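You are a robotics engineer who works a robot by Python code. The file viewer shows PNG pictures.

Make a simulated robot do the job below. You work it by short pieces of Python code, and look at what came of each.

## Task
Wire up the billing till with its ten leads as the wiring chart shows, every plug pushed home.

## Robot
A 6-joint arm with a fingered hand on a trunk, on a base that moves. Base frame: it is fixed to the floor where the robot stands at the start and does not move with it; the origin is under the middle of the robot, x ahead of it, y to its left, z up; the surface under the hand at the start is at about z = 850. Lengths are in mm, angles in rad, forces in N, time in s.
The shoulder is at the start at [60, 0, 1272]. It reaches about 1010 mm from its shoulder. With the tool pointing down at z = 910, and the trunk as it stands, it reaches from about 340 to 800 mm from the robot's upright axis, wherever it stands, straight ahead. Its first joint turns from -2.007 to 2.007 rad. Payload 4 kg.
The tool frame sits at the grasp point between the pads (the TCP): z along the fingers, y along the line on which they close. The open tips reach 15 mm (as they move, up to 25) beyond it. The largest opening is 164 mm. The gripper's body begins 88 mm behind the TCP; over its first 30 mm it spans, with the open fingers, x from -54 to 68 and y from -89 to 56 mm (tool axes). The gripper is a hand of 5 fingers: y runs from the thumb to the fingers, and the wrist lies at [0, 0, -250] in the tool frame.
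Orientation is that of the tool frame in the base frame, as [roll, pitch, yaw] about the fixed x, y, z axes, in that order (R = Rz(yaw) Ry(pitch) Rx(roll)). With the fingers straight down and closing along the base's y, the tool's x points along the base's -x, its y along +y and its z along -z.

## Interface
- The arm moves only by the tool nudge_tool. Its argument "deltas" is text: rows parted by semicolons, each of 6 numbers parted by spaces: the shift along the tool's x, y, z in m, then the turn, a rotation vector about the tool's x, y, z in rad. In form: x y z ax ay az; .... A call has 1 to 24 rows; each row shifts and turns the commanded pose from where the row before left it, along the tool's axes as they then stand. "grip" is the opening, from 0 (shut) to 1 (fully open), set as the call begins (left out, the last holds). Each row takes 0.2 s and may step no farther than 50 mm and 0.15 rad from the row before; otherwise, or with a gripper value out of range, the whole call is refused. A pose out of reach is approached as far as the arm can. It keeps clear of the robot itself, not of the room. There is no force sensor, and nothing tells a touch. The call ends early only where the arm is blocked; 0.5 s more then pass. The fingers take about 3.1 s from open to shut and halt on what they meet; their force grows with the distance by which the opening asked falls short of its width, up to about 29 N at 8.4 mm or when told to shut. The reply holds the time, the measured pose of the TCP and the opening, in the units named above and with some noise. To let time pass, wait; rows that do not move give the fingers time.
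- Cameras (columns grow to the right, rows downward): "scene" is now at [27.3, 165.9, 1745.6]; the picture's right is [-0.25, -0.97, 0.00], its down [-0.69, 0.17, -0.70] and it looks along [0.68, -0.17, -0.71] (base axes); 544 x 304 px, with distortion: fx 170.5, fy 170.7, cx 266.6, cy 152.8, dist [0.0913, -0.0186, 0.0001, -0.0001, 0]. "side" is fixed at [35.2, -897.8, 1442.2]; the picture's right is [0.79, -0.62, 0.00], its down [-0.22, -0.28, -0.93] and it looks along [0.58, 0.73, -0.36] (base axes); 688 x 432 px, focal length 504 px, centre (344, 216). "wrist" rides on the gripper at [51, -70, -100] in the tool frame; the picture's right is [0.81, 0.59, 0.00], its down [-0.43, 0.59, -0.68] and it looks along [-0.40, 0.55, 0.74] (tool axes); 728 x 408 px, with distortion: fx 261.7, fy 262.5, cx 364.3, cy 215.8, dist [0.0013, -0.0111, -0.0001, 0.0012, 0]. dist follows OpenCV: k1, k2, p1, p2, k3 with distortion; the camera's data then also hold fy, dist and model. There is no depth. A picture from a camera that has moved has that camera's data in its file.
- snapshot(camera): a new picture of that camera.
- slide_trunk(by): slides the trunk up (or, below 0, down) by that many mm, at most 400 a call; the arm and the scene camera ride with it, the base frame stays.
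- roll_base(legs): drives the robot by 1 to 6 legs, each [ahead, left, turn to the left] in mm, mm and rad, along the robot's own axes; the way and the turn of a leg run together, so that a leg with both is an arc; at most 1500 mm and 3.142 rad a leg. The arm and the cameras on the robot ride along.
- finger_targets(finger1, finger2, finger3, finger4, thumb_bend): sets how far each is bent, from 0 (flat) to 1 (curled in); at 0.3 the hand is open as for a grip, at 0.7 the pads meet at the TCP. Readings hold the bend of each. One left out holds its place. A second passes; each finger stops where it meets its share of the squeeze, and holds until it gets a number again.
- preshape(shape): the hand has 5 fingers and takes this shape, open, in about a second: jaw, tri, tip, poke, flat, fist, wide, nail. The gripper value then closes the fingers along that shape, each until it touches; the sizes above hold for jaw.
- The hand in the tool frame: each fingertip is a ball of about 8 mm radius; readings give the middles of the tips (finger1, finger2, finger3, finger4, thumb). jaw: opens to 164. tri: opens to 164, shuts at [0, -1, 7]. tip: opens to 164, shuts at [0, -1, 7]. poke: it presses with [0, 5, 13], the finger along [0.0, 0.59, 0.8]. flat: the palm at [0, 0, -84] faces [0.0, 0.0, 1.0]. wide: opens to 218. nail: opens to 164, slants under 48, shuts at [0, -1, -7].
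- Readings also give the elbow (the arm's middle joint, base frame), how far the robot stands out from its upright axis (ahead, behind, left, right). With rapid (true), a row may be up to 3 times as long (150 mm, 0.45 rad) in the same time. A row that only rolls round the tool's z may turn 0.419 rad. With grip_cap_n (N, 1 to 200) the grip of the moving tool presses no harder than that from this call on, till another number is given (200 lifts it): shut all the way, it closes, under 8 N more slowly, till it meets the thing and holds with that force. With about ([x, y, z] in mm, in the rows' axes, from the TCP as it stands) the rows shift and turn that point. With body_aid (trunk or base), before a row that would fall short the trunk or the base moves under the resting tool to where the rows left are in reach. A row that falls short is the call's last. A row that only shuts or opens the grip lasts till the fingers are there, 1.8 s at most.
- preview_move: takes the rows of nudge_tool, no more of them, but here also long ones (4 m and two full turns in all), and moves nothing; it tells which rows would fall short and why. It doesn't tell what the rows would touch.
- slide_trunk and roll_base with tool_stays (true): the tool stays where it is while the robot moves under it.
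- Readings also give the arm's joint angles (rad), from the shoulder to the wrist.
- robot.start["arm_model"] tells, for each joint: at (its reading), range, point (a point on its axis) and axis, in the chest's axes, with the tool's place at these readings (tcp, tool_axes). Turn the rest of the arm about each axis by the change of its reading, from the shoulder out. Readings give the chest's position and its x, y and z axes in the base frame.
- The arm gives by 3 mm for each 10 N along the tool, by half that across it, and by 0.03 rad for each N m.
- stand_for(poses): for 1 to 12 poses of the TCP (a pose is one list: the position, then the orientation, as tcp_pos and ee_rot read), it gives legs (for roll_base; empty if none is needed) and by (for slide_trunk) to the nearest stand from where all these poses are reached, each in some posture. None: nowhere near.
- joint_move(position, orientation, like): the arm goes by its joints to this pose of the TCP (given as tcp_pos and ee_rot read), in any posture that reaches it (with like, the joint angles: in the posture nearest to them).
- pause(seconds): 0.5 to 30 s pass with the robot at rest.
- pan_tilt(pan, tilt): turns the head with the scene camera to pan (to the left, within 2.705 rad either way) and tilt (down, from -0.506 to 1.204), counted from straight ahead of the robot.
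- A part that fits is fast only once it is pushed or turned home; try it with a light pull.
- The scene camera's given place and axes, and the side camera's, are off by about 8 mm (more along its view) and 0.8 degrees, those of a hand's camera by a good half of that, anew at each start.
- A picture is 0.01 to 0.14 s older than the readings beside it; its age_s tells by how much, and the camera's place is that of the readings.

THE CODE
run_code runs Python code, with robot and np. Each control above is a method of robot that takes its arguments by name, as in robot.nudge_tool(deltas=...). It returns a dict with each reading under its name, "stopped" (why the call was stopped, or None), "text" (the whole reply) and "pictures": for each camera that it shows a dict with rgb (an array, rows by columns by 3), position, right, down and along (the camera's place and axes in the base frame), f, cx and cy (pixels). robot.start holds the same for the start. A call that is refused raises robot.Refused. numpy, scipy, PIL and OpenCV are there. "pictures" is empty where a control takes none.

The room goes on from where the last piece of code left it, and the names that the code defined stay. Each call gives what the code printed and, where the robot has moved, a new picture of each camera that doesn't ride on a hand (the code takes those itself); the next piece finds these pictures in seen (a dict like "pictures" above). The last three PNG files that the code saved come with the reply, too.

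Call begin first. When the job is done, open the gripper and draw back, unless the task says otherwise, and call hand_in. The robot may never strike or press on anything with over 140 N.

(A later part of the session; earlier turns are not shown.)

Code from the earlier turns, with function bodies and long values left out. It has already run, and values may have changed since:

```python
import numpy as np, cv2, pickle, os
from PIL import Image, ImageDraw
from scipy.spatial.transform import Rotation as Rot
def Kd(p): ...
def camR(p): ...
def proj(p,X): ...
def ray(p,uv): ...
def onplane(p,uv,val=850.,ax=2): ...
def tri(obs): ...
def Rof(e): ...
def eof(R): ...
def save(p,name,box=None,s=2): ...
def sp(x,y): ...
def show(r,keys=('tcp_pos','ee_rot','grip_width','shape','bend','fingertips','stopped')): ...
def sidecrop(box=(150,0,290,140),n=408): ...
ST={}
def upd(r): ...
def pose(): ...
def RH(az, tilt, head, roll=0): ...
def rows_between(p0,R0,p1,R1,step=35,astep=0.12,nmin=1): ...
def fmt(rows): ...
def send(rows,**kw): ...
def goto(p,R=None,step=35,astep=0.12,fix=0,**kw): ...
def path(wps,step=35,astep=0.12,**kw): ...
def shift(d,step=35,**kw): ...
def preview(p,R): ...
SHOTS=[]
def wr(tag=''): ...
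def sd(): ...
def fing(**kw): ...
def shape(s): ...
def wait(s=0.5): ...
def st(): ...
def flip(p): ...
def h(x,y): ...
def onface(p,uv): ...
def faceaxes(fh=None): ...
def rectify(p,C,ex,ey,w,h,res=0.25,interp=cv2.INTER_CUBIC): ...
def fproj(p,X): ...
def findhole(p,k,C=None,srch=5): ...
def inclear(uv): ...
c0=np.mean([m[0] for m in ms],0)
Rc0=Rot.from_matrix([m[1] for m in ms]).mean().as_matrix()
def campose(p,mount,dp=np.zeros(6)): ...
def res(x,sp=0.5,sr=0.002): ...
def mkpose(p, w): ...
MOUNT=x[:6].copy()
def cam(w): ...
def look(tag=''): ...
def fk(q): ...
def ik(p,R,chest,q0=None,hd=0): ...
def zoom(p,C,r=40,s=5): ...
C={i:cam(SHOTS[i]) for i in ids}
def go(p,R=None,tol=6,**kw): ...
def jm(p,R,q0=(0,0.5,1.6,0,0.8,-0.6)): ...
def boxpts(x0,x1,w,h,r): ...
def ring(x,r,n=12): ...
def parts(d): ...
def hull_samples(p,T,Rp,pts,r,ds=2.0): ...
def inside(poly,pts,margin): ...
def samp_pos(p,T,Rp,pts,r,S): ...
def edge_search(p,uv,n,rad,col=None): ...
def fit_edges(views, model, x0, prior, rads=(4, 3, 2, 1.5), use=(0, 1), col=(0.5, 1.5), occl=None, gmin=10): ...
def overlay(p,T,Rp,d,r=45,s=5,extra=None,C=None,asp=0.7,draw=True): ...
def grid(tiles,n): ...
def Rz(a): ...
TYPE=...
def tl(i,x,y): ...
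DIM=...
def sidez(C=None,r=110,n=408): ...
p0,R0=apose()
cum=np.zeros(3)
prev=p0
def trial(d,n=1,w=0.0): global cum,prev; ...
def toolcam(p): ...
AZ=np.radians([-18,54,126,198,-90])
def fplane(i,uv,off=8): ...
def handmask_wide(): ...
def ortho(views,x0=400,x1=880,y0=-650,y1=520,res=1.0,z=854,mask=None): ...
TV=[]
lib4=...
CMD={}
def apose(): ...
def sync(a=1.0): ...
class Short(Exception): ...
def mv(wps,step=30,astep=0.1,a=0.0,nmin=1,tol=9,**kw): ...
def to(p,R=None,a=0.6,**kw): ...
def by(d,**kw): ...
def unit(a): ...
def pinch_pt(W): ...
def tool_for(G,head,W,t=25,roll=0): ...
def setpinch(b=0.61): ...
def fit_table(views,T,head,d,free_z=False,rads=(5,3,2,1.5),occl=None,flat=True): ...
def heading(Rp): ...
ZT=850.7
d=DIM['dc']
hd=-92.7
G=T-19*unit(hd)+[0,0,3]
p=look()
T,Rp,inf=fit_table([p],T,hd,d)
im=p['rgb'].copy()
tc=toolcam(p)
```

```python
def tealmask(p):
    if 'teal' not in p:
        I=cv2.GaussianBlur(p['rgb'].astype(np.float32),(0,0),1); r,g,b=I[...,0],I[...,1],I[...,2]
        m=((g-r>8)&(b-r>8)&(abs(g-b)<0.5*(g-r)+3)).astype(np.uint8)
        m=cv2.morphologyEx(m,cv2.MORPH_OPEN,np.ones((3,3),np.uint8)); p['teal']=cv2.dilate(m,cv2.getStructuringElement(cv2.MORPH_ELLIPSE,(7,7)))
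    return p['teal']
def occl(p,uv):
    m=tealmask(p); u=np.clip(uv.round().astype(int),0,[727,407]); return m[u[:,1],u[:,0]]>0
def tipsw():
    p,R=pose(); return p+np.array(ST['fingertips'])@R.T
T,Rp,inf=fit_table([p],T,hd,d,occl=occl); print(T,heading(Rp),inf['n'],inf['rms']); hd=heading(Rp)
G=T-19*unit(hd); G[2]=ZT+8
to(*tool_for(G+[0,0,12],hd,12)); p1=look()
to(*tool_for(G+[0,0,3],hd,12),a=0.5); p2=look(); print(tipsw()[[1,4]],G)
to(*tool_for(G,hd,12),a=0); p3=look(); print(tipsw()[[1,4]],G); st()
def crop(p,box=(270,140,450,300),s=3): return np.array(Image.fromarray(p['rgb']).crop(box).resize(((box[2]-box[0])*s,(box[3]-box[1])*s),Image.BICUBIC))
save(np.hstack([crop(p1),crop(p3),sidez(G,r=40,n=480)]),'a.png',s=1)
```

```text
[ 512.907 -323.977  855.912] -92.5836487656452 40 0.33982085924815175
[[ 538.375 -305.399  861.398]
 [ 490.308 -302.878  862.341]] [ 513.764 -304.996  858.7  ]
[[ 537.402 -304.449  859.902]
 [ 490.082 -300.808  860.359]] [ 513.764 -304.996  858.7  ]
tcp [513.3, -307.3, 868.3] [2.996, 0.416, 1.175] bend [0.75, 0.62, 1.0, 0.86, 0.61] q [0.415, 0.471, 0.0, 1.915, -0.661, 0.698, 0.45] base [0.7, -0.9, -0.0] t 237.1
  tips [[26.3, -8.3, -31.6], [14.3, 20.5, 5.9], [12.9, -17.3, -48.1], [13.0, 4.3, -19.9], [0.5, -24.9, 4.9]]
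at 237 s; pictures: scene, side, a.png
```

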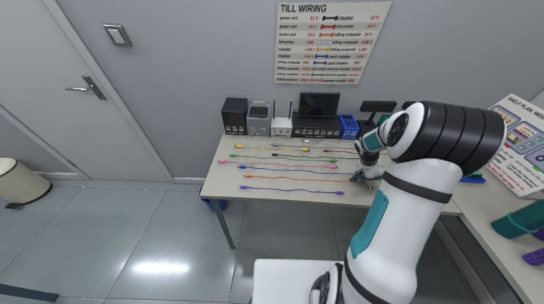

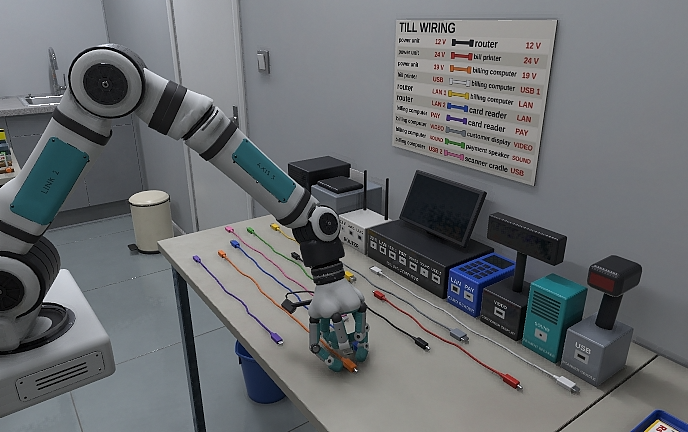

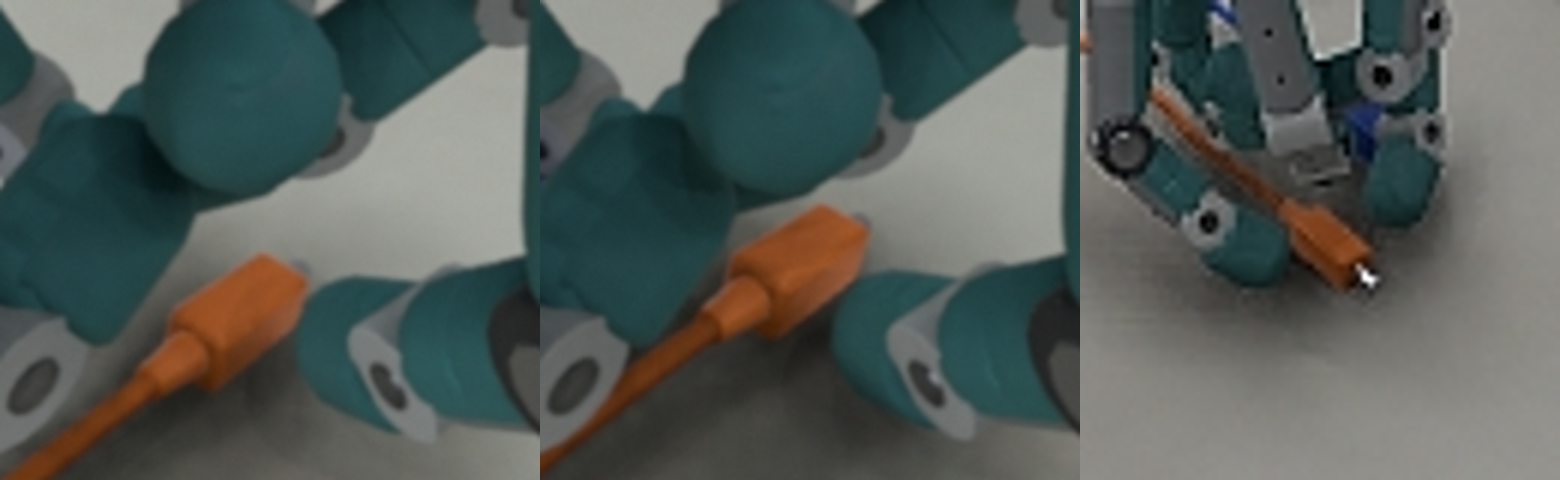

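```python
r=fing(thumb_bend=0.72,finger2=0.72); print([l for l in r['text'].split('\n')][:8]); wait(1); st(); p4=look()
by([0,0,10],step=5); p5=look(); st()
by([0,0,30],step=10); p6=look(); st()
def tip_tool(): return np.array(ST['fingertips'])
save(np.hstack([crop(p4),crop(p6),sidez(G+[0,0,30],r=40,n=480)]),'a.png',s=1)
```

```text
['time: 238.5', 'tcp_pos: [513.8, -307.0, 870.8]', 'ee_rot: [2.991, 0.415, 1.174]', 'grip_width: 29.5', 'shape: fingers', 'bend: [0.75, 0.63, 1.0, 0.86, 0.77]', 'fingertips: [[26.3, -8.3, -31.6], [10.9, 14.8, 10.0], [12.9, -17.3, -48.1], [13.0, 4.3, -19.9], [-0.6, -2.2, 3.9]]', 'joint angles: [0.415, 0.463, 0.0, 1.918, -0.66, 0.698, 0.449]']
tcp [513.2, -306.4, 873.2] [2.988, 0.414, 1.175] bend [0.75, 0.63, 1.0, 0.86, 0.76] q [0.415, 0.461, 0.0, 1.92, -0.66, 0.698, 0.449] base [0.6, -0.9, -0.0] t 239.5
  tips [[26.3, -8.3, -31.6], [10.1, 15.2, 10.9], [12.9, -17.3, -48.1], [13.0, 4.3, -19.9], [0.0, -3.3, 3.3]]
tcp [512.9, -308.4, 875.5] [2.996, 0.416, 1.177] bend [0.75, 0.64, 1.0, 0.86, 0.7] q [0.417, 0.454, 0.0, 1.92, -0.651, 0.71, 0.435] base [0.7, -0.9, -0.0] t 240.4
  tips [[26.3, -8.3, -31.6], [13.8, 7.6, 11.1], [12.9, -17.3, -48.1], [13.0, 4.3, -19.9], [-0.4, -8.5, 4.7]]
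tcp [512.5, -305.5, 905.1] [2.997, 0.415, 1.178] bend [0.75, 0.66, 1.0, 0.86, 0.76] q [0.415, 0.4, 0.0, 1.909, -0.609, 0.764, 0.382] base [0.7, -0.9, -0.0] t 241.5
  tips [[26.3, -8.3, -31.6], [18.0, 1.3, 10.4], [13.2, -18.4, -48.2], [13.8, 4.0, -20.7], [-0.1, 0.7, -1.1]]
at 242 s; pictures: scene, side, a.png
```

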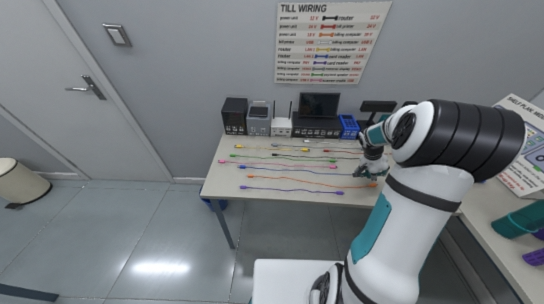

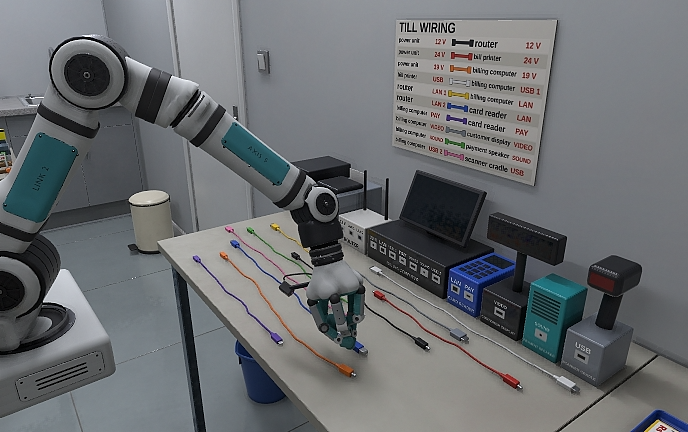

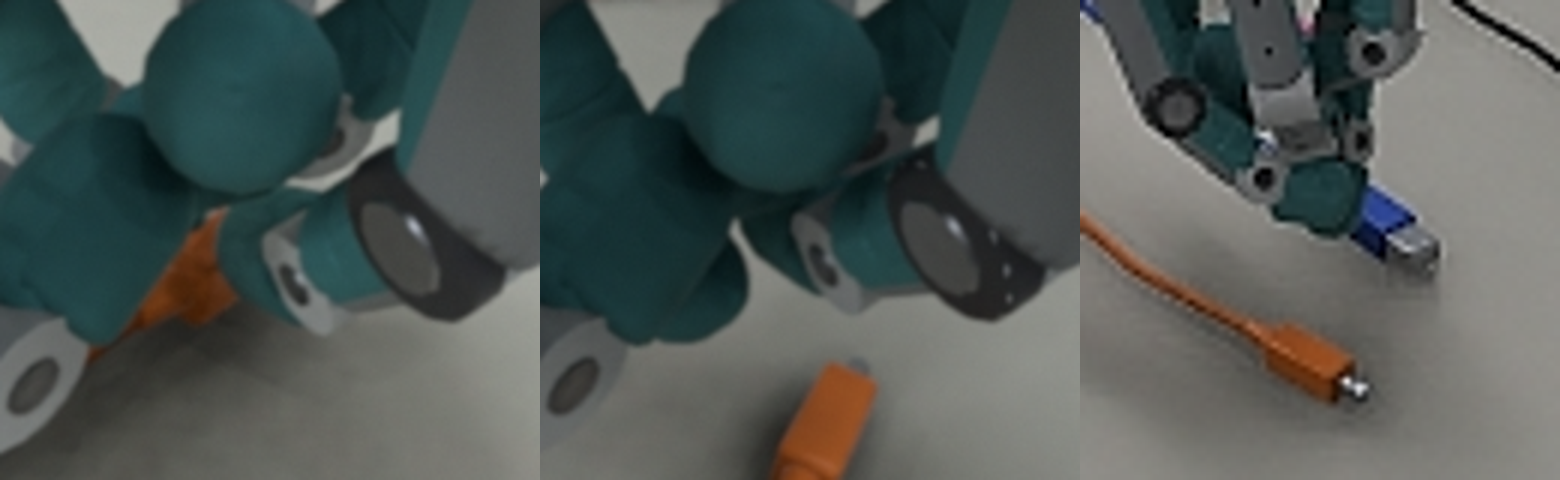

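```python
fing(thumb_bend=0.6,finger2=0.6); wait(.5); st()
G0=np.array([500,-400,ZT+8])
to(*tool_for(G0+[0,0,35],hd,12)); to(*tool_for(G0+[0,0,6],hd,12)); sync(0.5)
for i in range(9):
    by([0,0,-1.2]); a,Ra=apose(); tt=tip_tool(); tw=a+tt@Ra.T
    print(i,'cmd',CMD['p'][2].round(1),'tcp',a[2].round(1),'tips z',tw[[1,4],2].round(1),tt[1],tt[4])
by([0,0,35]); 
G=np.array([520,-305,ZT+8]); to(*tool_for(G+[0,0,38],hd,12)); p=look(); save(p,'a.png',box=(200,80,560,408),s=2)
```

```text
tcp [512.7, -305.6, 904.9] [2.997, 0.415, 1.178] bend [0.75, 0.6, 1.0, 0.86, 0.61] q [0.414, 0.4, 0.0, 1.909, -0.611, 0.764, 0.382] base [0.7, -0.9, -0.0] t 243.3
  tips [[26.3, -8.3, -31.6], [17.4, 23.6, 7.2], [12.3, -16.8, -48.2], [13.8, 4.0, -20.7], [-0.6, -21.4, 0.1]]
0 cmd 871.6 tcp 871.7 tips z [861.3 863.7] [17.4 23.6  7.2] [ -0.1 -27.    5. ]
1 cmd 870.4 tcp 869.4 tips z [859.7 861.4] [16.1 23.2  6.9] [ -0.1 -27.    5. ]
2 cmd 869.2 tcp 869.1 tips z [859.9 861.1] [17.1 22.1  5.8] [ -0.1 -27.    5. ]
3 cmd 868.0 tcp 868.7 tips z [859.1 860.6] [14.9 22.6  7.4] [ -0.1 -27.    5. ]
4 cmd 866.8 tcp 868.7 tips z [859.3 860.5] [17.7 22.2  5.9] [ -0.1 -27.    5. ]
5 cmd 865.6 tcp 869.9 tips z [860.1 866.4] [15.6 21.7  7.3] [  0.2 -21.    0.6]
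6 cmd 864.4 tcp 868.5 tips z [859.9 861.6] [16.4 22.9  5.8] [  0.1 -23.9   3.9]
7 cmd 863.2 tcp 868.2 tips z [860.7 862.9] [15.8 23.2  4.9] [  0.7 -22.7   2. ]
8 cmd 862.0 tcp 869.0 tips z [861.1 865. ] [14.8 20.8  5.6] [  0.4 -21.7   0.7]
at 254 s; pictures: scene, side, a.png
```

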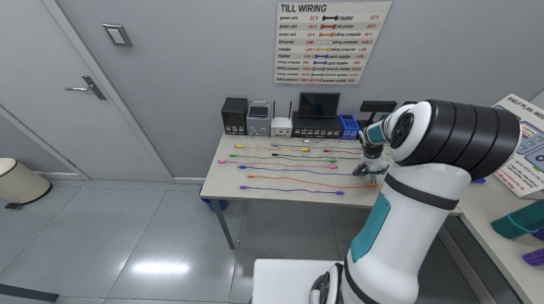

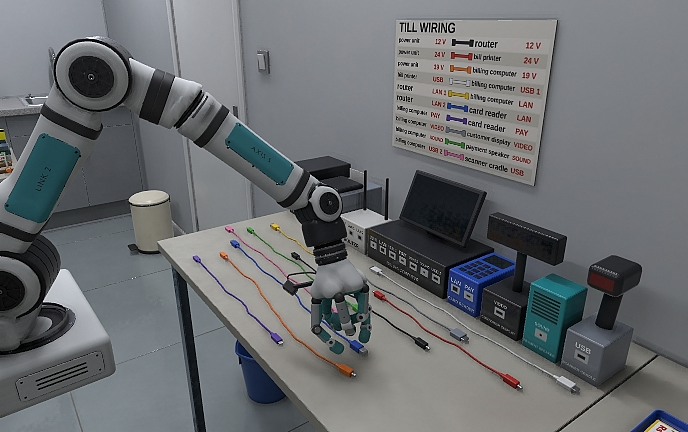

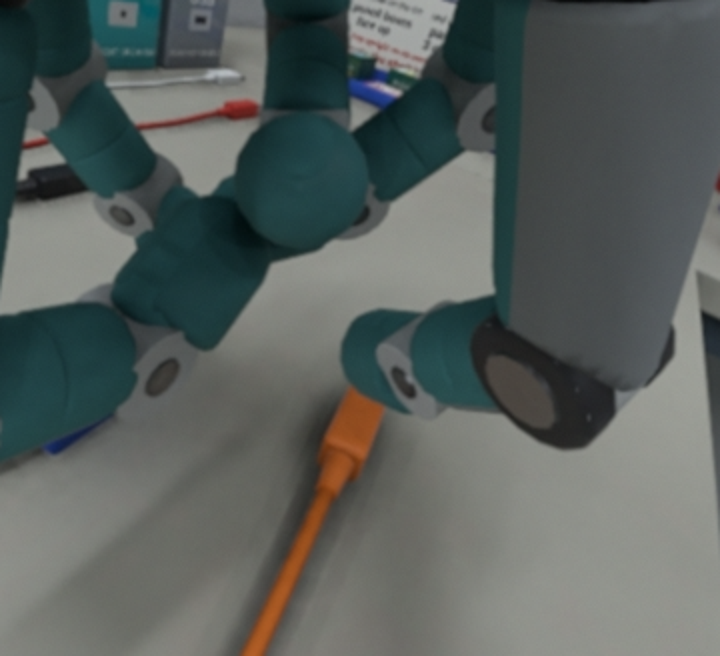

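```python
ZT=851.4
for i in range(5): wait(.5); print(ST['fingertips'][4],ST['fingertips'][1],ST['bend'])
p=look(); print(onplane(p,[(200+704/4,80+850/4)],ZT+5))
Tg=onplane(p,[(200+342/2,80+455/2)],ZT+5)[0]; Tn=onplane(p,[(200+372/2,80+385/2)],ZT+5)[0]; hd=np.degrees(np.arctan2(*(Tn-Tg)[[1,0]])); print(Tg,Tn,hd)
T=Tg+27*unit(hd); G=T-17*unit(hd); G[2]=ZT+8
to(*tool_for(G+[0,0,38],hd,12)); p=look()
T,Rp,inf=fit_table([p],T,hd,d,occl=occl); print(T,heading(Rp),inf['n'],inf['rms']); hd=heading(Rp)
G=T-17*unit(hd); G[2]=ZT+8
to(*tool_for(G+[0,0,12],hd,12)); p1=look(); T,Rp,inf=fit_table([p1],T,hd,d,occl=occl); print(T,heading(Rp),inf['n'],inf['rms'])
save(np.hstack([overlay(p,T,Rp,d),overlay(p1,T,Rp,d)]),'a.png',s=1)
```

```text
[0.3, -26.3, 5.0] [16.4, 22.4, 6.8] [0.75, 0.6, 1.0, 0.86, 0.61]
[0.3, -26.3, 5.0] [16.4, 22.4, 6.8] [0.75, 0.6, 1.0, 0.86, 0.61]
[0.3, -26.3, 5.0] [16.4, 22.4, 6.8] [0.75, 0.6, 1.0, 0.86, 0.61]
[0.3, -26.3, 5.0] [16.4, 22.4, 6.8] [0.75, 0.6, 1.0, 0.86, 0.61]
[0.3, -26.3, 5.0] [16.4, 22.4, 6.8] [0.75, 0.6, 1.0, 0.86, 0.61]
[[ 498.88  -316.037  856.4  ]]
[ 496.144 -305.034  856.4  ] [ 501.544 -335.048  856.4  ] -79.80196106088395
[ 500.037 -329.602  856.448] -79.91633908239469 48 0.25598073812916694
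[ 499.925 -330.35   856.683] -79.69281108278119 46 0.30818941795784943
at 258 s; pictures: scene, side, a.png
```

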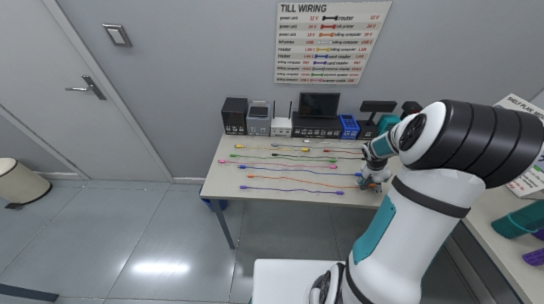

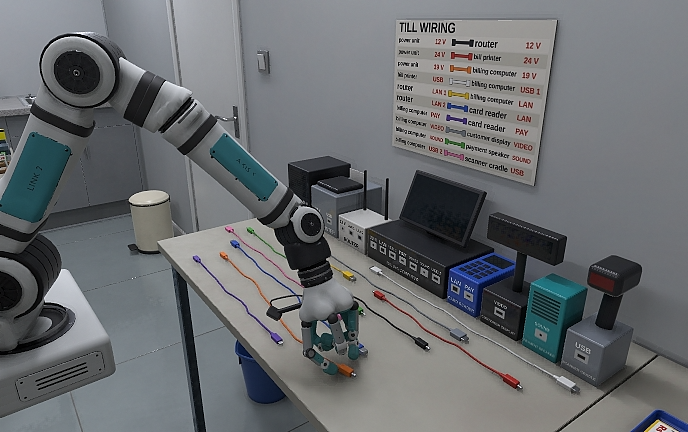

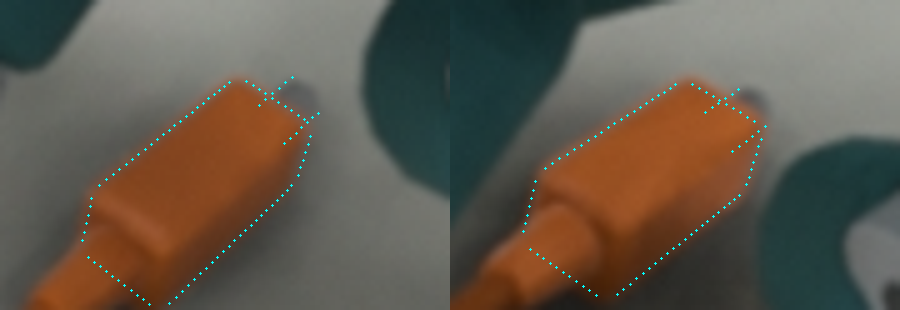

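```python
hd=heading(Rp); G=T-17*unit(hd); G[2]=ZT+8
to(*tool_for(G+[0,0,3],hd,12),a=0.5); to(*tool_for(G+[0,0,-0.5],hd,12),a=0)
Gf=Rz(np.radians(hd))
def tipsG():
    p,R=apose(); return ((p+tip_tool()@R.T-G)@Gf)[[1,4]].round(1).tolist()
print(tipsG()); ims=[]
for b in [0.64,0.66,0.675,0.69]:
    fing(thumb_bend=b,finger2=b); wait(.5); print(b,ST['bend'],tipsG(),ST['tcp_pos'][2]); ims.append(np.vstack([crop(look(),box=(290,160,420,260)),sidez(G,r=25,n=390)]))
save(np.hstack(ims),'a.png',s=1)
```

```text
[[-4.3, 25.4, 1.4], [-3.4, -24.6, 1.3]]
0.64 [0.75, 0.64, 1.0, 0.86, 0.65] [[-0.4, 18.3, 1.1], [-1.8, -18.8, 3.3]] 868.3
0.66 [0.75, 0.67, 1.0, 0.86, 0.68] [[0.1, 10.7, 0.5], [-2.2, -12.5, 9.4]] 868.6
0.675 [0.75, 0.68, 1.0, 0.86, 0.68] [[0.5, 10.4, 1.1], [-1.0, -5.9, 12.0]] 868.0
0.69 [0.75, 0.66, 1.0, 0.86, 0.83] [[1.7, 12.4, 2.7], [2.4, 3.0, 10.5]] 870.1
at 268 s; pictures: scene, side, a.png
```

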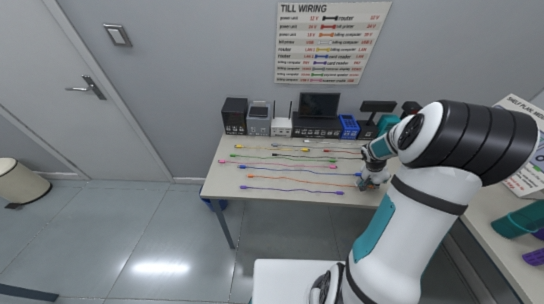

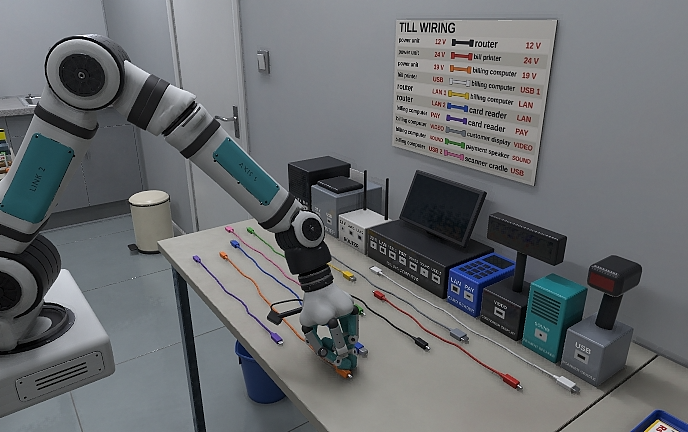

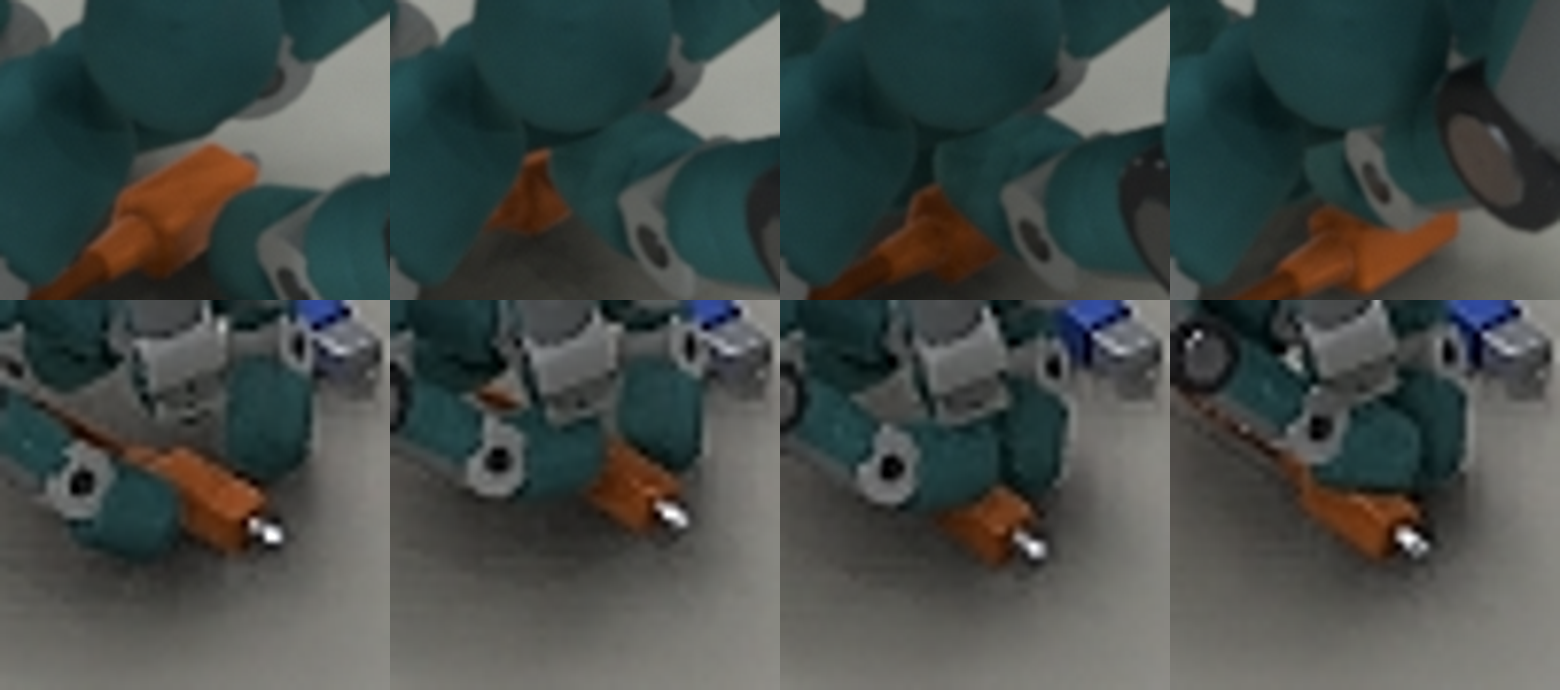

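```python
fing(thumb_bend=0.58,finger2=0.58); by([0,0,50])
def rz(i):
    t=np.array(ST['fingertips'][i]); d_=np.array([np.cos(AZ[i]),np.sin(AZ[i]),0]); return (round(float(t@d_),1),round(float(t@np.array([-d_[1],d_[0],0])),1),float(t[2]))
for b in [0.6,0.64,0.66,0.68,0.66,0.62]:
    fing(thumb_bend=b); out=[(rz(4),ST['bend'][4])]
    for k in range(4):
        by([0,0,3 if k%2==0 else -3]); out.append((rz(4),ST['bend'][4]))
    print(b,out)
fing(thumb_bend=0.55)
for b in [0.6,0.64,0.66,0.68]:
    fing(finger2=b); out=[(rz(1),ST['bend'][1])]
    for k in range(4):
        by([0,0,3 if k%2==0 else -3]); out.append((rz(1),ST['bend'][1]))
    print(b,out)
fing(finger2=0.58)
```

```text
0.6 [((26.2, -0.3, 4.7), 0.6), ((26.2, -0.3, 4.7), 0.6), ((26.2, -0.3, 4.7), 0.6), ((26.2, -0.3, 4.7), 0.6), ((26.2, -0.3, 4.7), 0.6)]
0.64 [((18.9, -0.1, 5.2), 0.64), ((18.9, -0.1, 5.2), 0.64), ((18.9, -0.1, 5.2), 0.64), ((18.9, -0.1, 5.2), 0.64), ((18.9, -0.1, 5.2), 0.64)]
0.66 [((14.3, 0.5, 4.9), 0.68), ((14.3, 0.5, 4.9), 0.68), ((14.3, 0.5, 4.9), 0.68), ((14.3, 0.5, 4.9), 0.68), ((14.3, 0.5, 4.9), 0.68)]
0.68 [((10.3, -0.3, 4.7), 0.7), ((10.3, -0.3, 4.7), 0.7), ((10.3, -0.3, 4.7), 0.7), ((10.3, -0.3, 4.7), 0.7), ((10.3, -0.3, 4.7), 0.7)]
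0.66 [((14.2, 0.6, 5.2), 0.68), ((14.2, 0.6, 5.2), 0.68), ((14.2, 0.6, 5.2), 0.68), ((14.2, 0.6, 5.2), 0.68), ((14.2, 0.6, 5.2), 0.68)]
0.62 [((21.8, 0.1, 5.3), 0.63), ((21.8, 0.1, 5.3), 0.63), ((21.8, 0.1, 5.3), 0.63), ((21.8, 0.1, 5.3), 0.63), ((21.8, 0.1, 5.3), 0.63)]
0.6 [((29.1, -0.2, 7.1), 0.6), ((29.1, -0.2, 7.1), 0.6), ((29.1, -0.2, 7.1), 0.6), ((29.1, -0.2, 7.1), 0.6), ((29.1, -0.2, 7.1), 0.6)]
0.64 [((19.8, 0.2, 7.8), 0.64), ((19.8, 0.2, 7.8), 0.64), ((19.8, 0.2, 7.8), 0.64), ((19.8, 0.2, 7.8), 0.64), ((19.8, 0.2, 7.8), 0.64)]
0.66 [((17.0, -0.5, 7.2), 0.66), ((17.0, -0.5, 7.2), 0.66), ((17.0, -0.5, 7.2), 0.66), ((17.0, -0.5, 7.2), 0.66), ((17.0, -0.5, 7.2), 0.66)]
0.68 [((11.8, -0.1, 7.4), 0.68), ((11.8, -0.1, 7.4), 0.68), ((11.8, -0.1, 7.4), 0.68), ((11.8, -0.1, 7.4), 0.68), ((11.8, -0.1, 7.4), 0.68)]
at 302 s; pictures: scene, side
```

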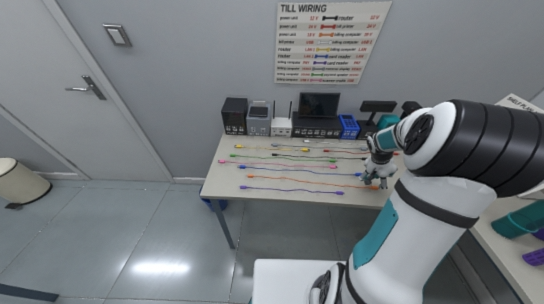

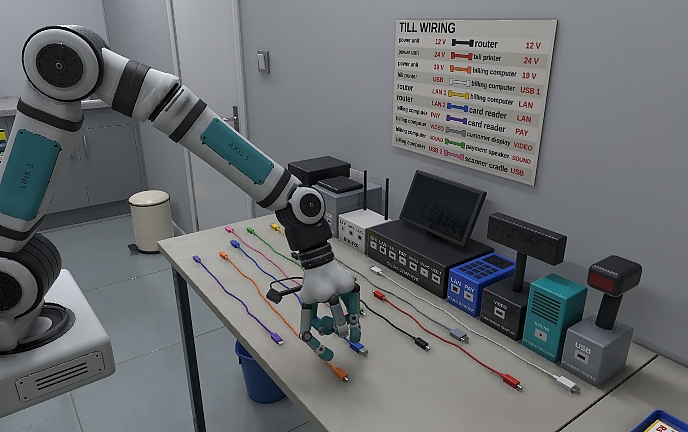

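```python
def locate(T,hd,d,h=30,t=25,roll=0,back=17):
    G=T-back*unit(hd); G[2]=ZT+8
    to(*tool_for(G+[0,0,h],hd,d['W'],t,roll)); p=look()
    T,Rp,inf=fit_table([p],T,hd,d,occl=occl); print('fit',T.round(1),round(heading(Rp),1),inf['n'],round(inf['rms'],2)); return T,heading(Rp),p,Rp
p=look(); save(p,'b.png',box=(200,150,560,408),s=2)
def colmask(p,name):
    hsv=cv2.cvtColor(cv2.GaussianBlur(p['rgb'],(0,0),0.8),cv2.COLOR_RGB2HSV_FULL).astype(float); H=hsv[...,0]*360/256; S=hsv[...,1]/255; V=hsv[...,2]
    dh=lambda c:abs((H-c+180)%360-180)
    return {'orange':(dh(23)<11)&(S>.5),'red':(dh(1)<11)&(S>.5),'yellow':(dh(48)<11)&(S>.5),'green':(dh(112)<25)&(S>.4),'blue':(dh(224)<14)&(S>.5),'pink':(dh(330)<16)&(S>.3),'purple':(dh(262)<16)&(S>.35),
     'black':(V<48)&(S<.35),'white':(V>165)&(S<.1)&(p['rgb'][...,2]>=p['rgb'][...,0]),'grey':(dh(215)<25)&(S>.1)&(S<.35)}[name]
def silfit(p,name,T,hd,rxy=18,rh=35):
    # coarse search of the plug on the table by its colour
    d=DIM[TYPE[name]]; m=colmask(p,name).astype(np.float32); tm=tealmask(p)>0; m=np.where(tm,0,m*2-1).astype(np.float32)
    gx,gy=np.meshgrid(np.linspace(-d['L']+1,-1,9),np.linspace(-d['W']/2+1,d['W']/2-1,4)); ins=np.r_[np.c_[gx.ravel(),gy.ravel(),np.full(gx.size,d['H']/2)],np.c_[gx.ravel(),gy.ravel(),np.full(gx.size,-d['H']/2+1)],[[-d['L']-k,0,0] for k in range(2,14,1)]]
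    best=(-9,)
    offs=np.array([[a,b,0] for a in np.arange(-rxy,rxy+1,1.5) for b in np.arange(-rxy,rxy+1,1.5)]); c=np.r_[T[:2],ZT+d['H']/2]-13*unit(hd)
    for h_ in np.arange(hd-rh,hd+rh+1,4):
        P=(ins+[13,0,0])@Rz(np.radians(h_)).T; uv=fproj(p,(c+offs[:,None]+P[None]).reshape(-1,3)).astype(np.float32).reshape(len(offs),-1,2)
        sc=cv2.remap(m,uv[...,0],uv[...,1],cv2.INTER_LINEAR).mean(1); j=sc.argmax()
        if sc[j]>best[0]: best=(sc[j],c+offs[j]+13*unit(h_),h_)
    return best
sc,T,hd=silfit(p,'orange',T,hd); print(sc,T,hd)
T,hd,p,Rp=locate(T,hd,d,roll=4.5); save(overlay(p,T,Rp,d),'a.png',s=1)
R=RH(162,25,hd,4.5); print((np.array([[0,-14.7,5],[8.6,11.9,7.3]])@R.T)[:,2])
```

```text
0.97088915 [ 483.942 -332.059  856.4  ] -90.69281108278119
fit [ 483.8 -331.8  856.6] -91.8 49 0.3
[-7.528 -7.396]
at 303 s; pictures: scene, side, b.png, a.png
```

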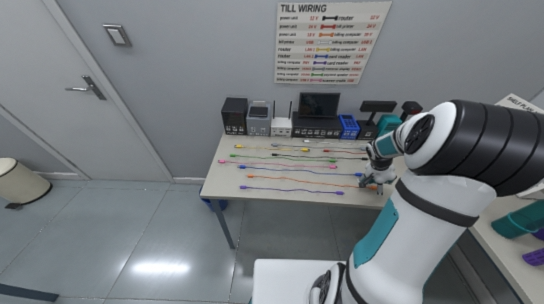

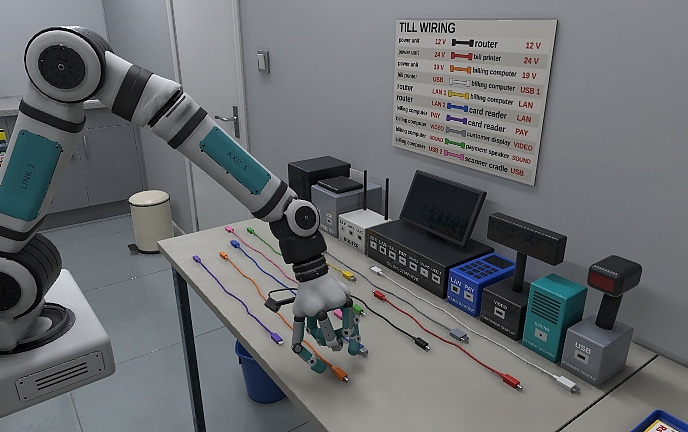

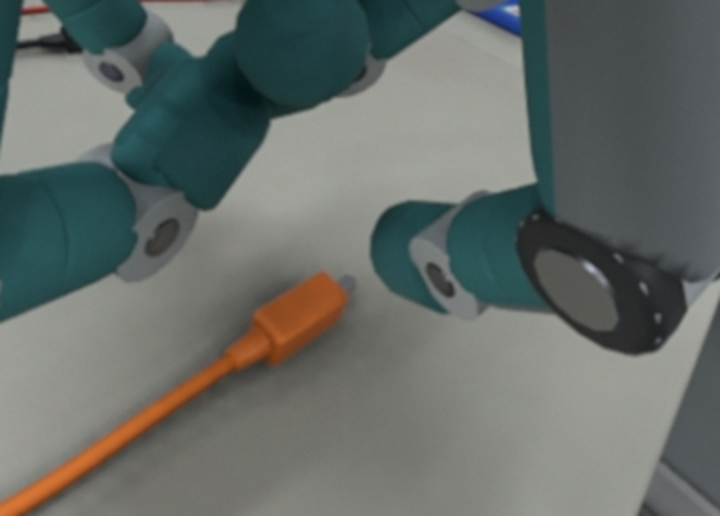

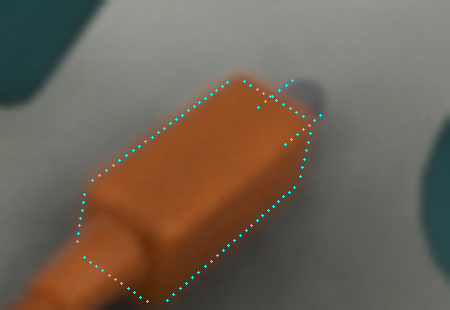

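```python
G=T-17*unit(hd); G[2]=ZT+8; Gf=Rz(np.radians(hd))
fing(thumb_bend=0.63,finger2=0.635)
to(*tool_for(G+[0,0,12],hd,12,roll=4.5),grip_cap_n=10); print(ST['shape'],tipsG())
to(*tool_for(G+[0,0,3],hd,12,roll=4.5),a=0.5); print(tipsG())
to(*tool_for(G+[0,0,0.5],hd,12,roll=4.5),a=0); print(tipsG()); ims=[]
for b,b2 in [(0.65,0.66),(0.665,0.68),(0.675,0.69)]:
    fing(thumb_bend=b,finger2=b2); wait(.5); print(b,ST['bend'],tipsG(),rz(4),rz(1),ST['tcp_pos'][2]); ims.append(np.vstack([crop(look(),box=(290,160,420,260)),sidez(G,r=25,n=390)]))
    if rz(4)[2]<1: break
else:
    by([0,0,15],step=5); print(ST['bend'],tipsG(),rz(4),rz(1)); ims.append(np.vstack([crop(look(),box=(290,160,420,260)),sidez(G,r=25,n=390)]))
save(np.hstack(ims),'a.png',s=1)
```

```text
fingers [[-0.1, 21.4, 12.3], [-1.5, -18.6, 14.1]]
[[-1.0, 21.7, 2.0], [-2.9, -15.7, 6.1]]
[[-2.2, 22.8, -0.1], [-3.3, -14.4, 4.3]]
0.65 [0.75, 0.66, 1.0, 0.86, 0.69] [[-2.1, 15.9, 0.2], [-3.2, -10.3, 5.4]] (11.2, 0.3, -0.3) (16.2, -0.8, 6.8) 866.8
at 308 s; pictures: scene, side, a.png
```

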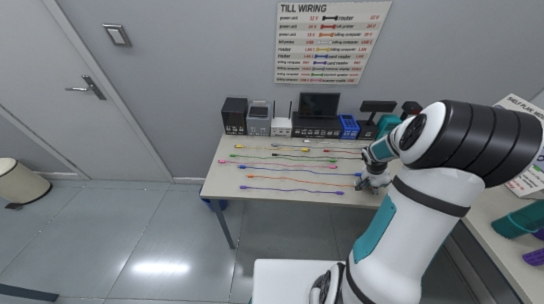

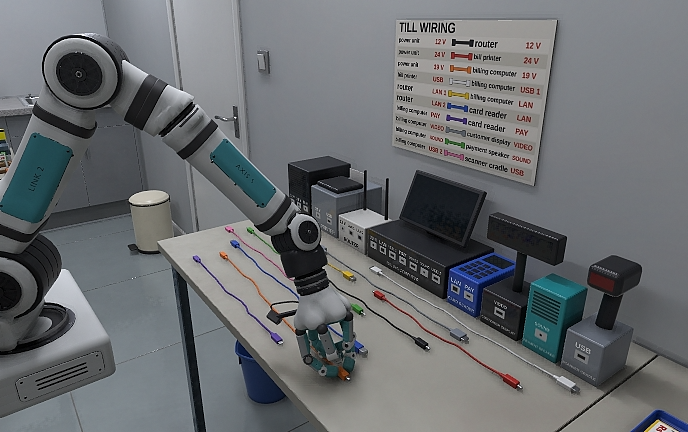

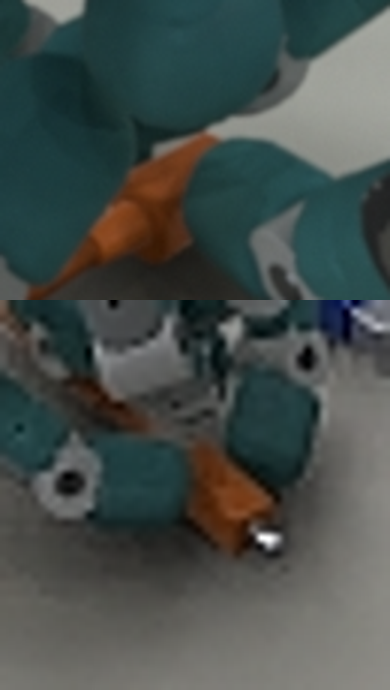

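```python
fing(thumb_bend=0.58,finger2=0.58); by([0,0,40]); p=look()
sc,T,hd=silfit(p,'orange',T,hd); T,hd,p,Rp=locate(T,hd,d,roll=4.5)
G=T-14*unit(hd); G[2]=ZT+8; Gf=Rz(np.radians(hd))
R=RH(180,0,hd); to(G+[0,0,60],R)
fing(finger4=0.5); fing(finger3=0.5); shape('nail'); by([0,0,0],grip=26/164); wait(2.0); st()
def tipsG(ix=(1,2,4)):
    p,R=apose(); return ((p+tip_tool()@R.T-G)@Gf)[list(ix)].round(1).tolist()
ims=[]
def both(): ims.append(np.vstack([crop(look(),box=(290,160,420,260)),sidez(G,r=25,n=390)]))
for h_ in [12,4,2,0]:
    to(G+[0,0,h_-7],R,a=0.5 if h_>3 else 0); print(h_,tipsG(),ST['tcp_pos'][2])
both(); save(np.hstack(ims+[sidez(r=60,n=690)]),'a.png',s=1)
```

```text
fit [ 485.8 -332.1  856.5] -92.1 47 0.29
tcp [488.2, -317.8, 919.5] [-3.139, 0.002, 1.54] bend [0.0, 0.7, 0.7, 0.0, 0.58] q [0.637, 0.421, 0.0, 1.766, -0.003, 0.953, -0.604] base [0.7, -0.9, -0.0] t 321.5
  tips [[113.2, -37.1, -10.9], [11.9, 17.0, -7.5], [-12.7, 17.6, -7.0], [-113.3, -37.3, -11.2], [0.0, -21.0, -7.8]]
12 [[-12.7, 18.8, 9.9], [11.9, 19.3, 9.4], [-1.0, -19.3, 10.2]] 861.8
4 [[-11.6, 17.0, 3.4], [13.0, 17.5, 3.0], [0.2, -21.0, 3.8]] 855.5
2 [[-11.8, 16.7, 3.7], [12.8, 17.4, 3.0], [0.2, -21.2, 4.0]] 855.6
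0 [[-10.7, 17.4, 1.6], [13.9, 18.1, 0.9], [1.4, -20.5, 1.9]] 853.7
at 324 s; pictures: scene, side, a.png
```

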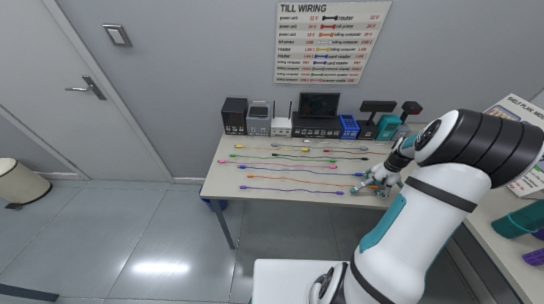

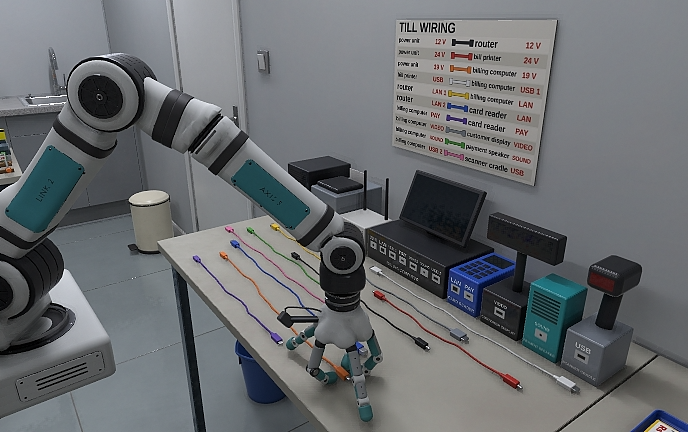

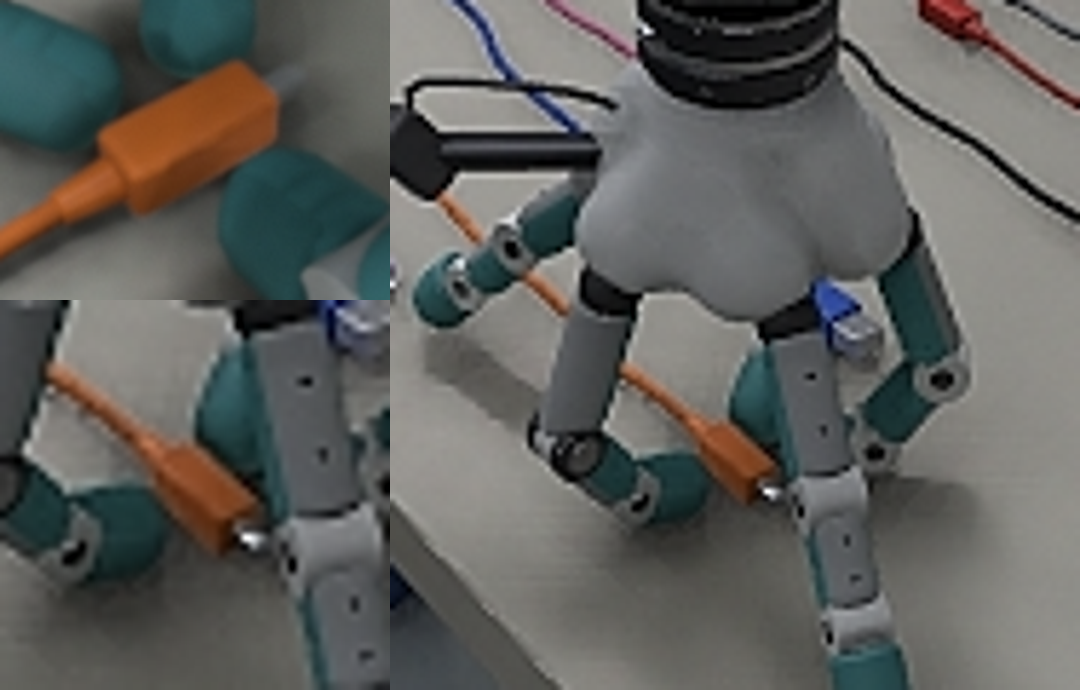

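```python
ims=[]
by([0,0,-2]); print(tipsG(),ST['tcp_pos'][2],ST['bend'])
by([0,0,0],grip=0,grip_cap_n=5); wait(1.5); print(tipsG(),ST['tcp_pos'][2],ST['bend'],ST['grip_width']); st(); both()
by([0,0,16],step=8); print(tipsG(),ST['grip_width']); st(); both()
by([0,0,16],step=8,grip=0,grip_cap_n=20); wait(1); print(tipsG(),ST['grip_width']); st(); G[2]+=25; both(); G[2]-=25
save(np.hstack(ims),'a.png',s=1)
```

```text
[[-11.5, 16.3, -0.4], [13.1, 17.0, -1.0], [0.6, -21.7, -0.1]] 851.8 [0.0, 0.7, 0.7, 0.0, 0.58]
[[-5.7, 10.5, 2.0], [9.8, 11.8, 2.1], [1.1, -13.0, 2.9]] 853.7 [0.15, 0.73, 0.73, 0.14, 0.62] 10.5
tcp [487.0, -319.7, 853.7] [-3.137, 0.002, 1.541] bend [0.15, 0.73, 0.73, 0.14, 0.62] q [0.642, 0.525, 0.0, 1.798, -0.003, 0.82, -0.607] base [0.7, -0.9, -0.0] t 327.5
  tips [[101.9, -33.6, -3.3], [7.0, 10.3, -7.1], [-8.5, 11.6, -7.2], [-102.1, -33.0, -2.1], [0.4, -13.2, -7.9]]
[[-5.9, 10.9, 16.0], [9.6, 12.3, 16.1], [0.8, -12.5, 16.8]] 10.5
tcp [487.7, -320.1, 867.8] [3.141, -0.003, 1.54] bend [0.22, 0.73, 0.73, 0.18, 0.62] q [0.646, 0.499, 0.0, 1.796, 0.003, 0.845, -0.616] base [0.7, -0.9, -0.0] t 328.2
  tips [[95.2, -30.7, 2.3], [7.0, 10.3, -7.1], [-8.5, 11.6, -7.2], [-96.8, -30.6, 1.9], [0.4, -13.2, -7.9]]
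[[-6.4, 11.5, 31.0], [8.7, 11.4, 31.2], [1.1, -12.1, 30.5]] 9.2
tcp [487.7, -319.1, 882.5] [3.141, -0.003, 1.54] bend [0.26, 0.73, 0.74, 0.27, 0.62] q [0.644, 0.475, 0.0, 1.789, 0.003, 0.876, -0.614] base [0.7, -0.9, -0.0] t 330.1
  tips [[90.6, -29.7, 4.8], [7.5, 10.5, -7.8], [-7.6, 10.4, -8.0], [-88.5, -28.8, 5.5], [0.1, -13.1, -7.4]]
at 330 s; pictures: scene, side, a.png
```

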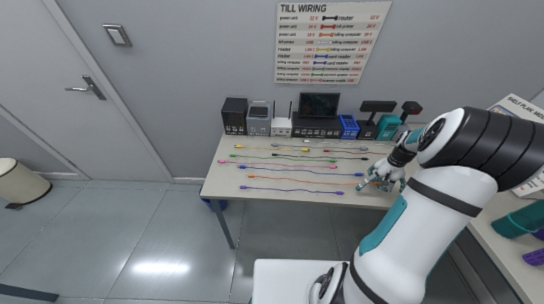

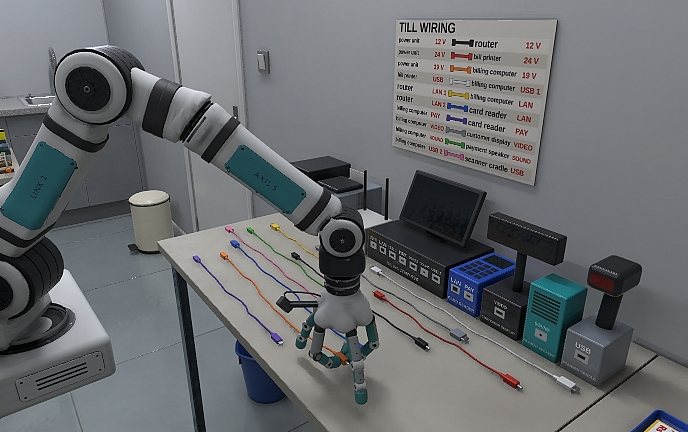

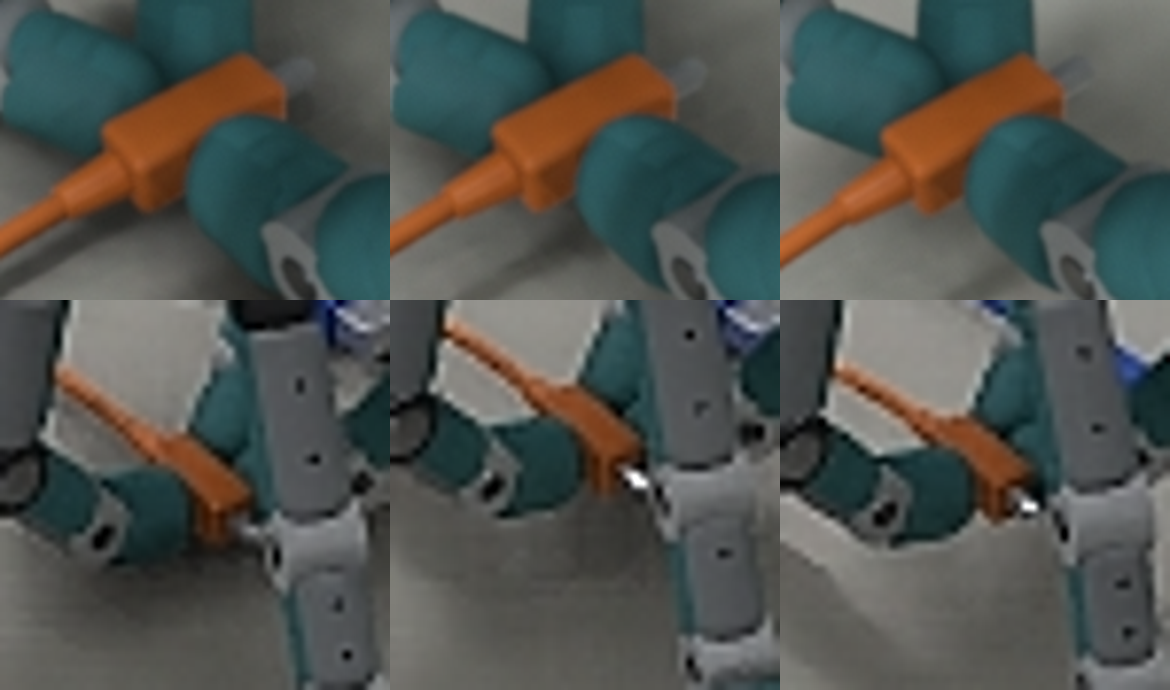

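```python
def fit_free(views,T,Rp,d,sp=3,sr=0.2,rads=(4,3,2,1.5),use=(0,1)):
    def model(x,p): return T+x[:3],Rp@Rot.from_rotvec(x[3:]).as_matrix(),d
    x,inf=fit_edges(views,model,np.zeros(6),lambda x:x/np.r_[np.ones(3)*sp,np.ones(3)*sr],rads=rads,occl=occl,use=use)
    return (*model(x,None)[:2],inf)
p=look(); tiles=[]
for dd in (d,dict(d,W=10,H=12)):
    T1,R1,inf=fit_free([p],T+[0,0,33],Gf,dd); print((T1-G)@Gf,Rot.from_matrix(Gf.T@R1).as_euler('xyz',degrees=True),inf['n'],inf['rms']); tiles.append(overlay(p,T1,R1,dd))
save(np.hstack(tiles),'b.png',s=1)
by([0,0,-27],step=8); by([0,0,0],grip=30/164); wait(1); by([0,0,70]); ims=[]
fing(finger2=0.62); print(rz(1),rz(2),rz(4))
to(G+[20,0,110],RH(54,23,-60)); shape('nail'); by([0,0,0],grip=46/164); wait(2)
fing(finger1=0.55,finger3=0.55); fing(finger2=1.0); wait(1); fing(finger4=0.87); wait(1.5); fing(finger1=0.66,finger3=0.66); wait(.5); st()
def ghost(p,R,pin,az,t,dd,back=17):
    # where a gripped plug would appear
    Rg=p['R']@RH(az,t,0).T; return p['tcp']+p['R']@pin+Rg@[back,0,-3],Rg
pin=4.6*unit(54)+[0,0,7.3]
p=look(); ims.append(np.hstack([overlay(p,*ghost(p,None,pin,54,23,d),d,r=102,s=2,asp=1),sidez(r=70)]))
shape('poke'); fing(finger1=0.55,finger3=0.55,thumb_bend=0.55); fing(finger2=1.0); wait(1); fing(thumb_bend=0.87); wait(1.5); fing(finger1=0.66,finger3=0.66); wait(.5); st()
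p=look(); ims.append(np.hstack([overlay(p,*ghost(p,None,pin,54,23,d),d,r=102,s=2,asp=1),sidez(r=70)]))
shape('poke'); fing(finger1=0.55,finger3=0.55,finger2=0.55); fing(thumb_bend=1.0); wait(1); fing(finger2=0.87); wait(1.5); fing(finger1=0.66,finger3=0.66); wait(.5); st()
p=look(); ims.append(np.hstack([overlay(p,*ghost(p,None,pin,54,23,d),d,r=102,s=2,asp=1),sidez(r=70)]))
save(np.vstack(ims),'a.png',s=1)
```

```text
[13.236 -0.667 30.952] [5.015 1.187 2.476] 21 0.1531766517513449
[13.549 -0.327 30.594] [-8.652 -0.032  2.007] 35 0.1782899903219864
(16.7, 0.1, -2.2) (23.3, -0.2, -6.8) (22.4, -0.0, -8.3)
tcp [507.2, -318.6, 971.6] [2.817, -0.233, -0.065] bend [0.66, 1.0, 0.66, 0.85, 0.49] q [0.538, 0.201, 0.0, 1.986, -0.321, 0.625, 1.368] base [0.7, -0.9, -0.0] t 352.2
  tips [[14.9, -5.4, 7.4], [-12.2, -16.5, -47.6], [-8.8, 13.2, 6.5], [12.9, 4.4, -17.9], [1.1, -31.0, -6.9]]
tcp [507.2, -318.7, 971.6] [2.817, -0.233, -0.065] bend [0.66, 1.0, 0.66, 0.75, 0.85] q [0.538, 0.201, 0.0, 1.986, -0.321, 0.625, 1.368] base [0.7, -0.9, -0.0] t 361.9
  tips [[14.9, -5.8, 6.8], [-11.3, -15.3, -47.5], [-8.9, 13.1, 6.4], [-25.9, -8.7, -32.3], [-0.8, 14.3, -13.0]]
tcp [507.2, -318.7, 971.6] [2.817, -0.233, -0.065] bend [0.66, 0.85, 0.66, 0.75, 1.0] q [0.538, 0.201, 0.0, 1.986, -0.321, 0.625, 1.368] base [0.7, -0.9, -0.0] t 371.0
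  tips [[15.9, -5.1, 7.0], [-7.5, -9.7, -17.6], [-8.4, 14.0, 6.8], [-25.9, -8.7, -32.3], [0.3, 27.4, -40.0]]
at 371 s; pictures: scene, side, b.png, a.png
```

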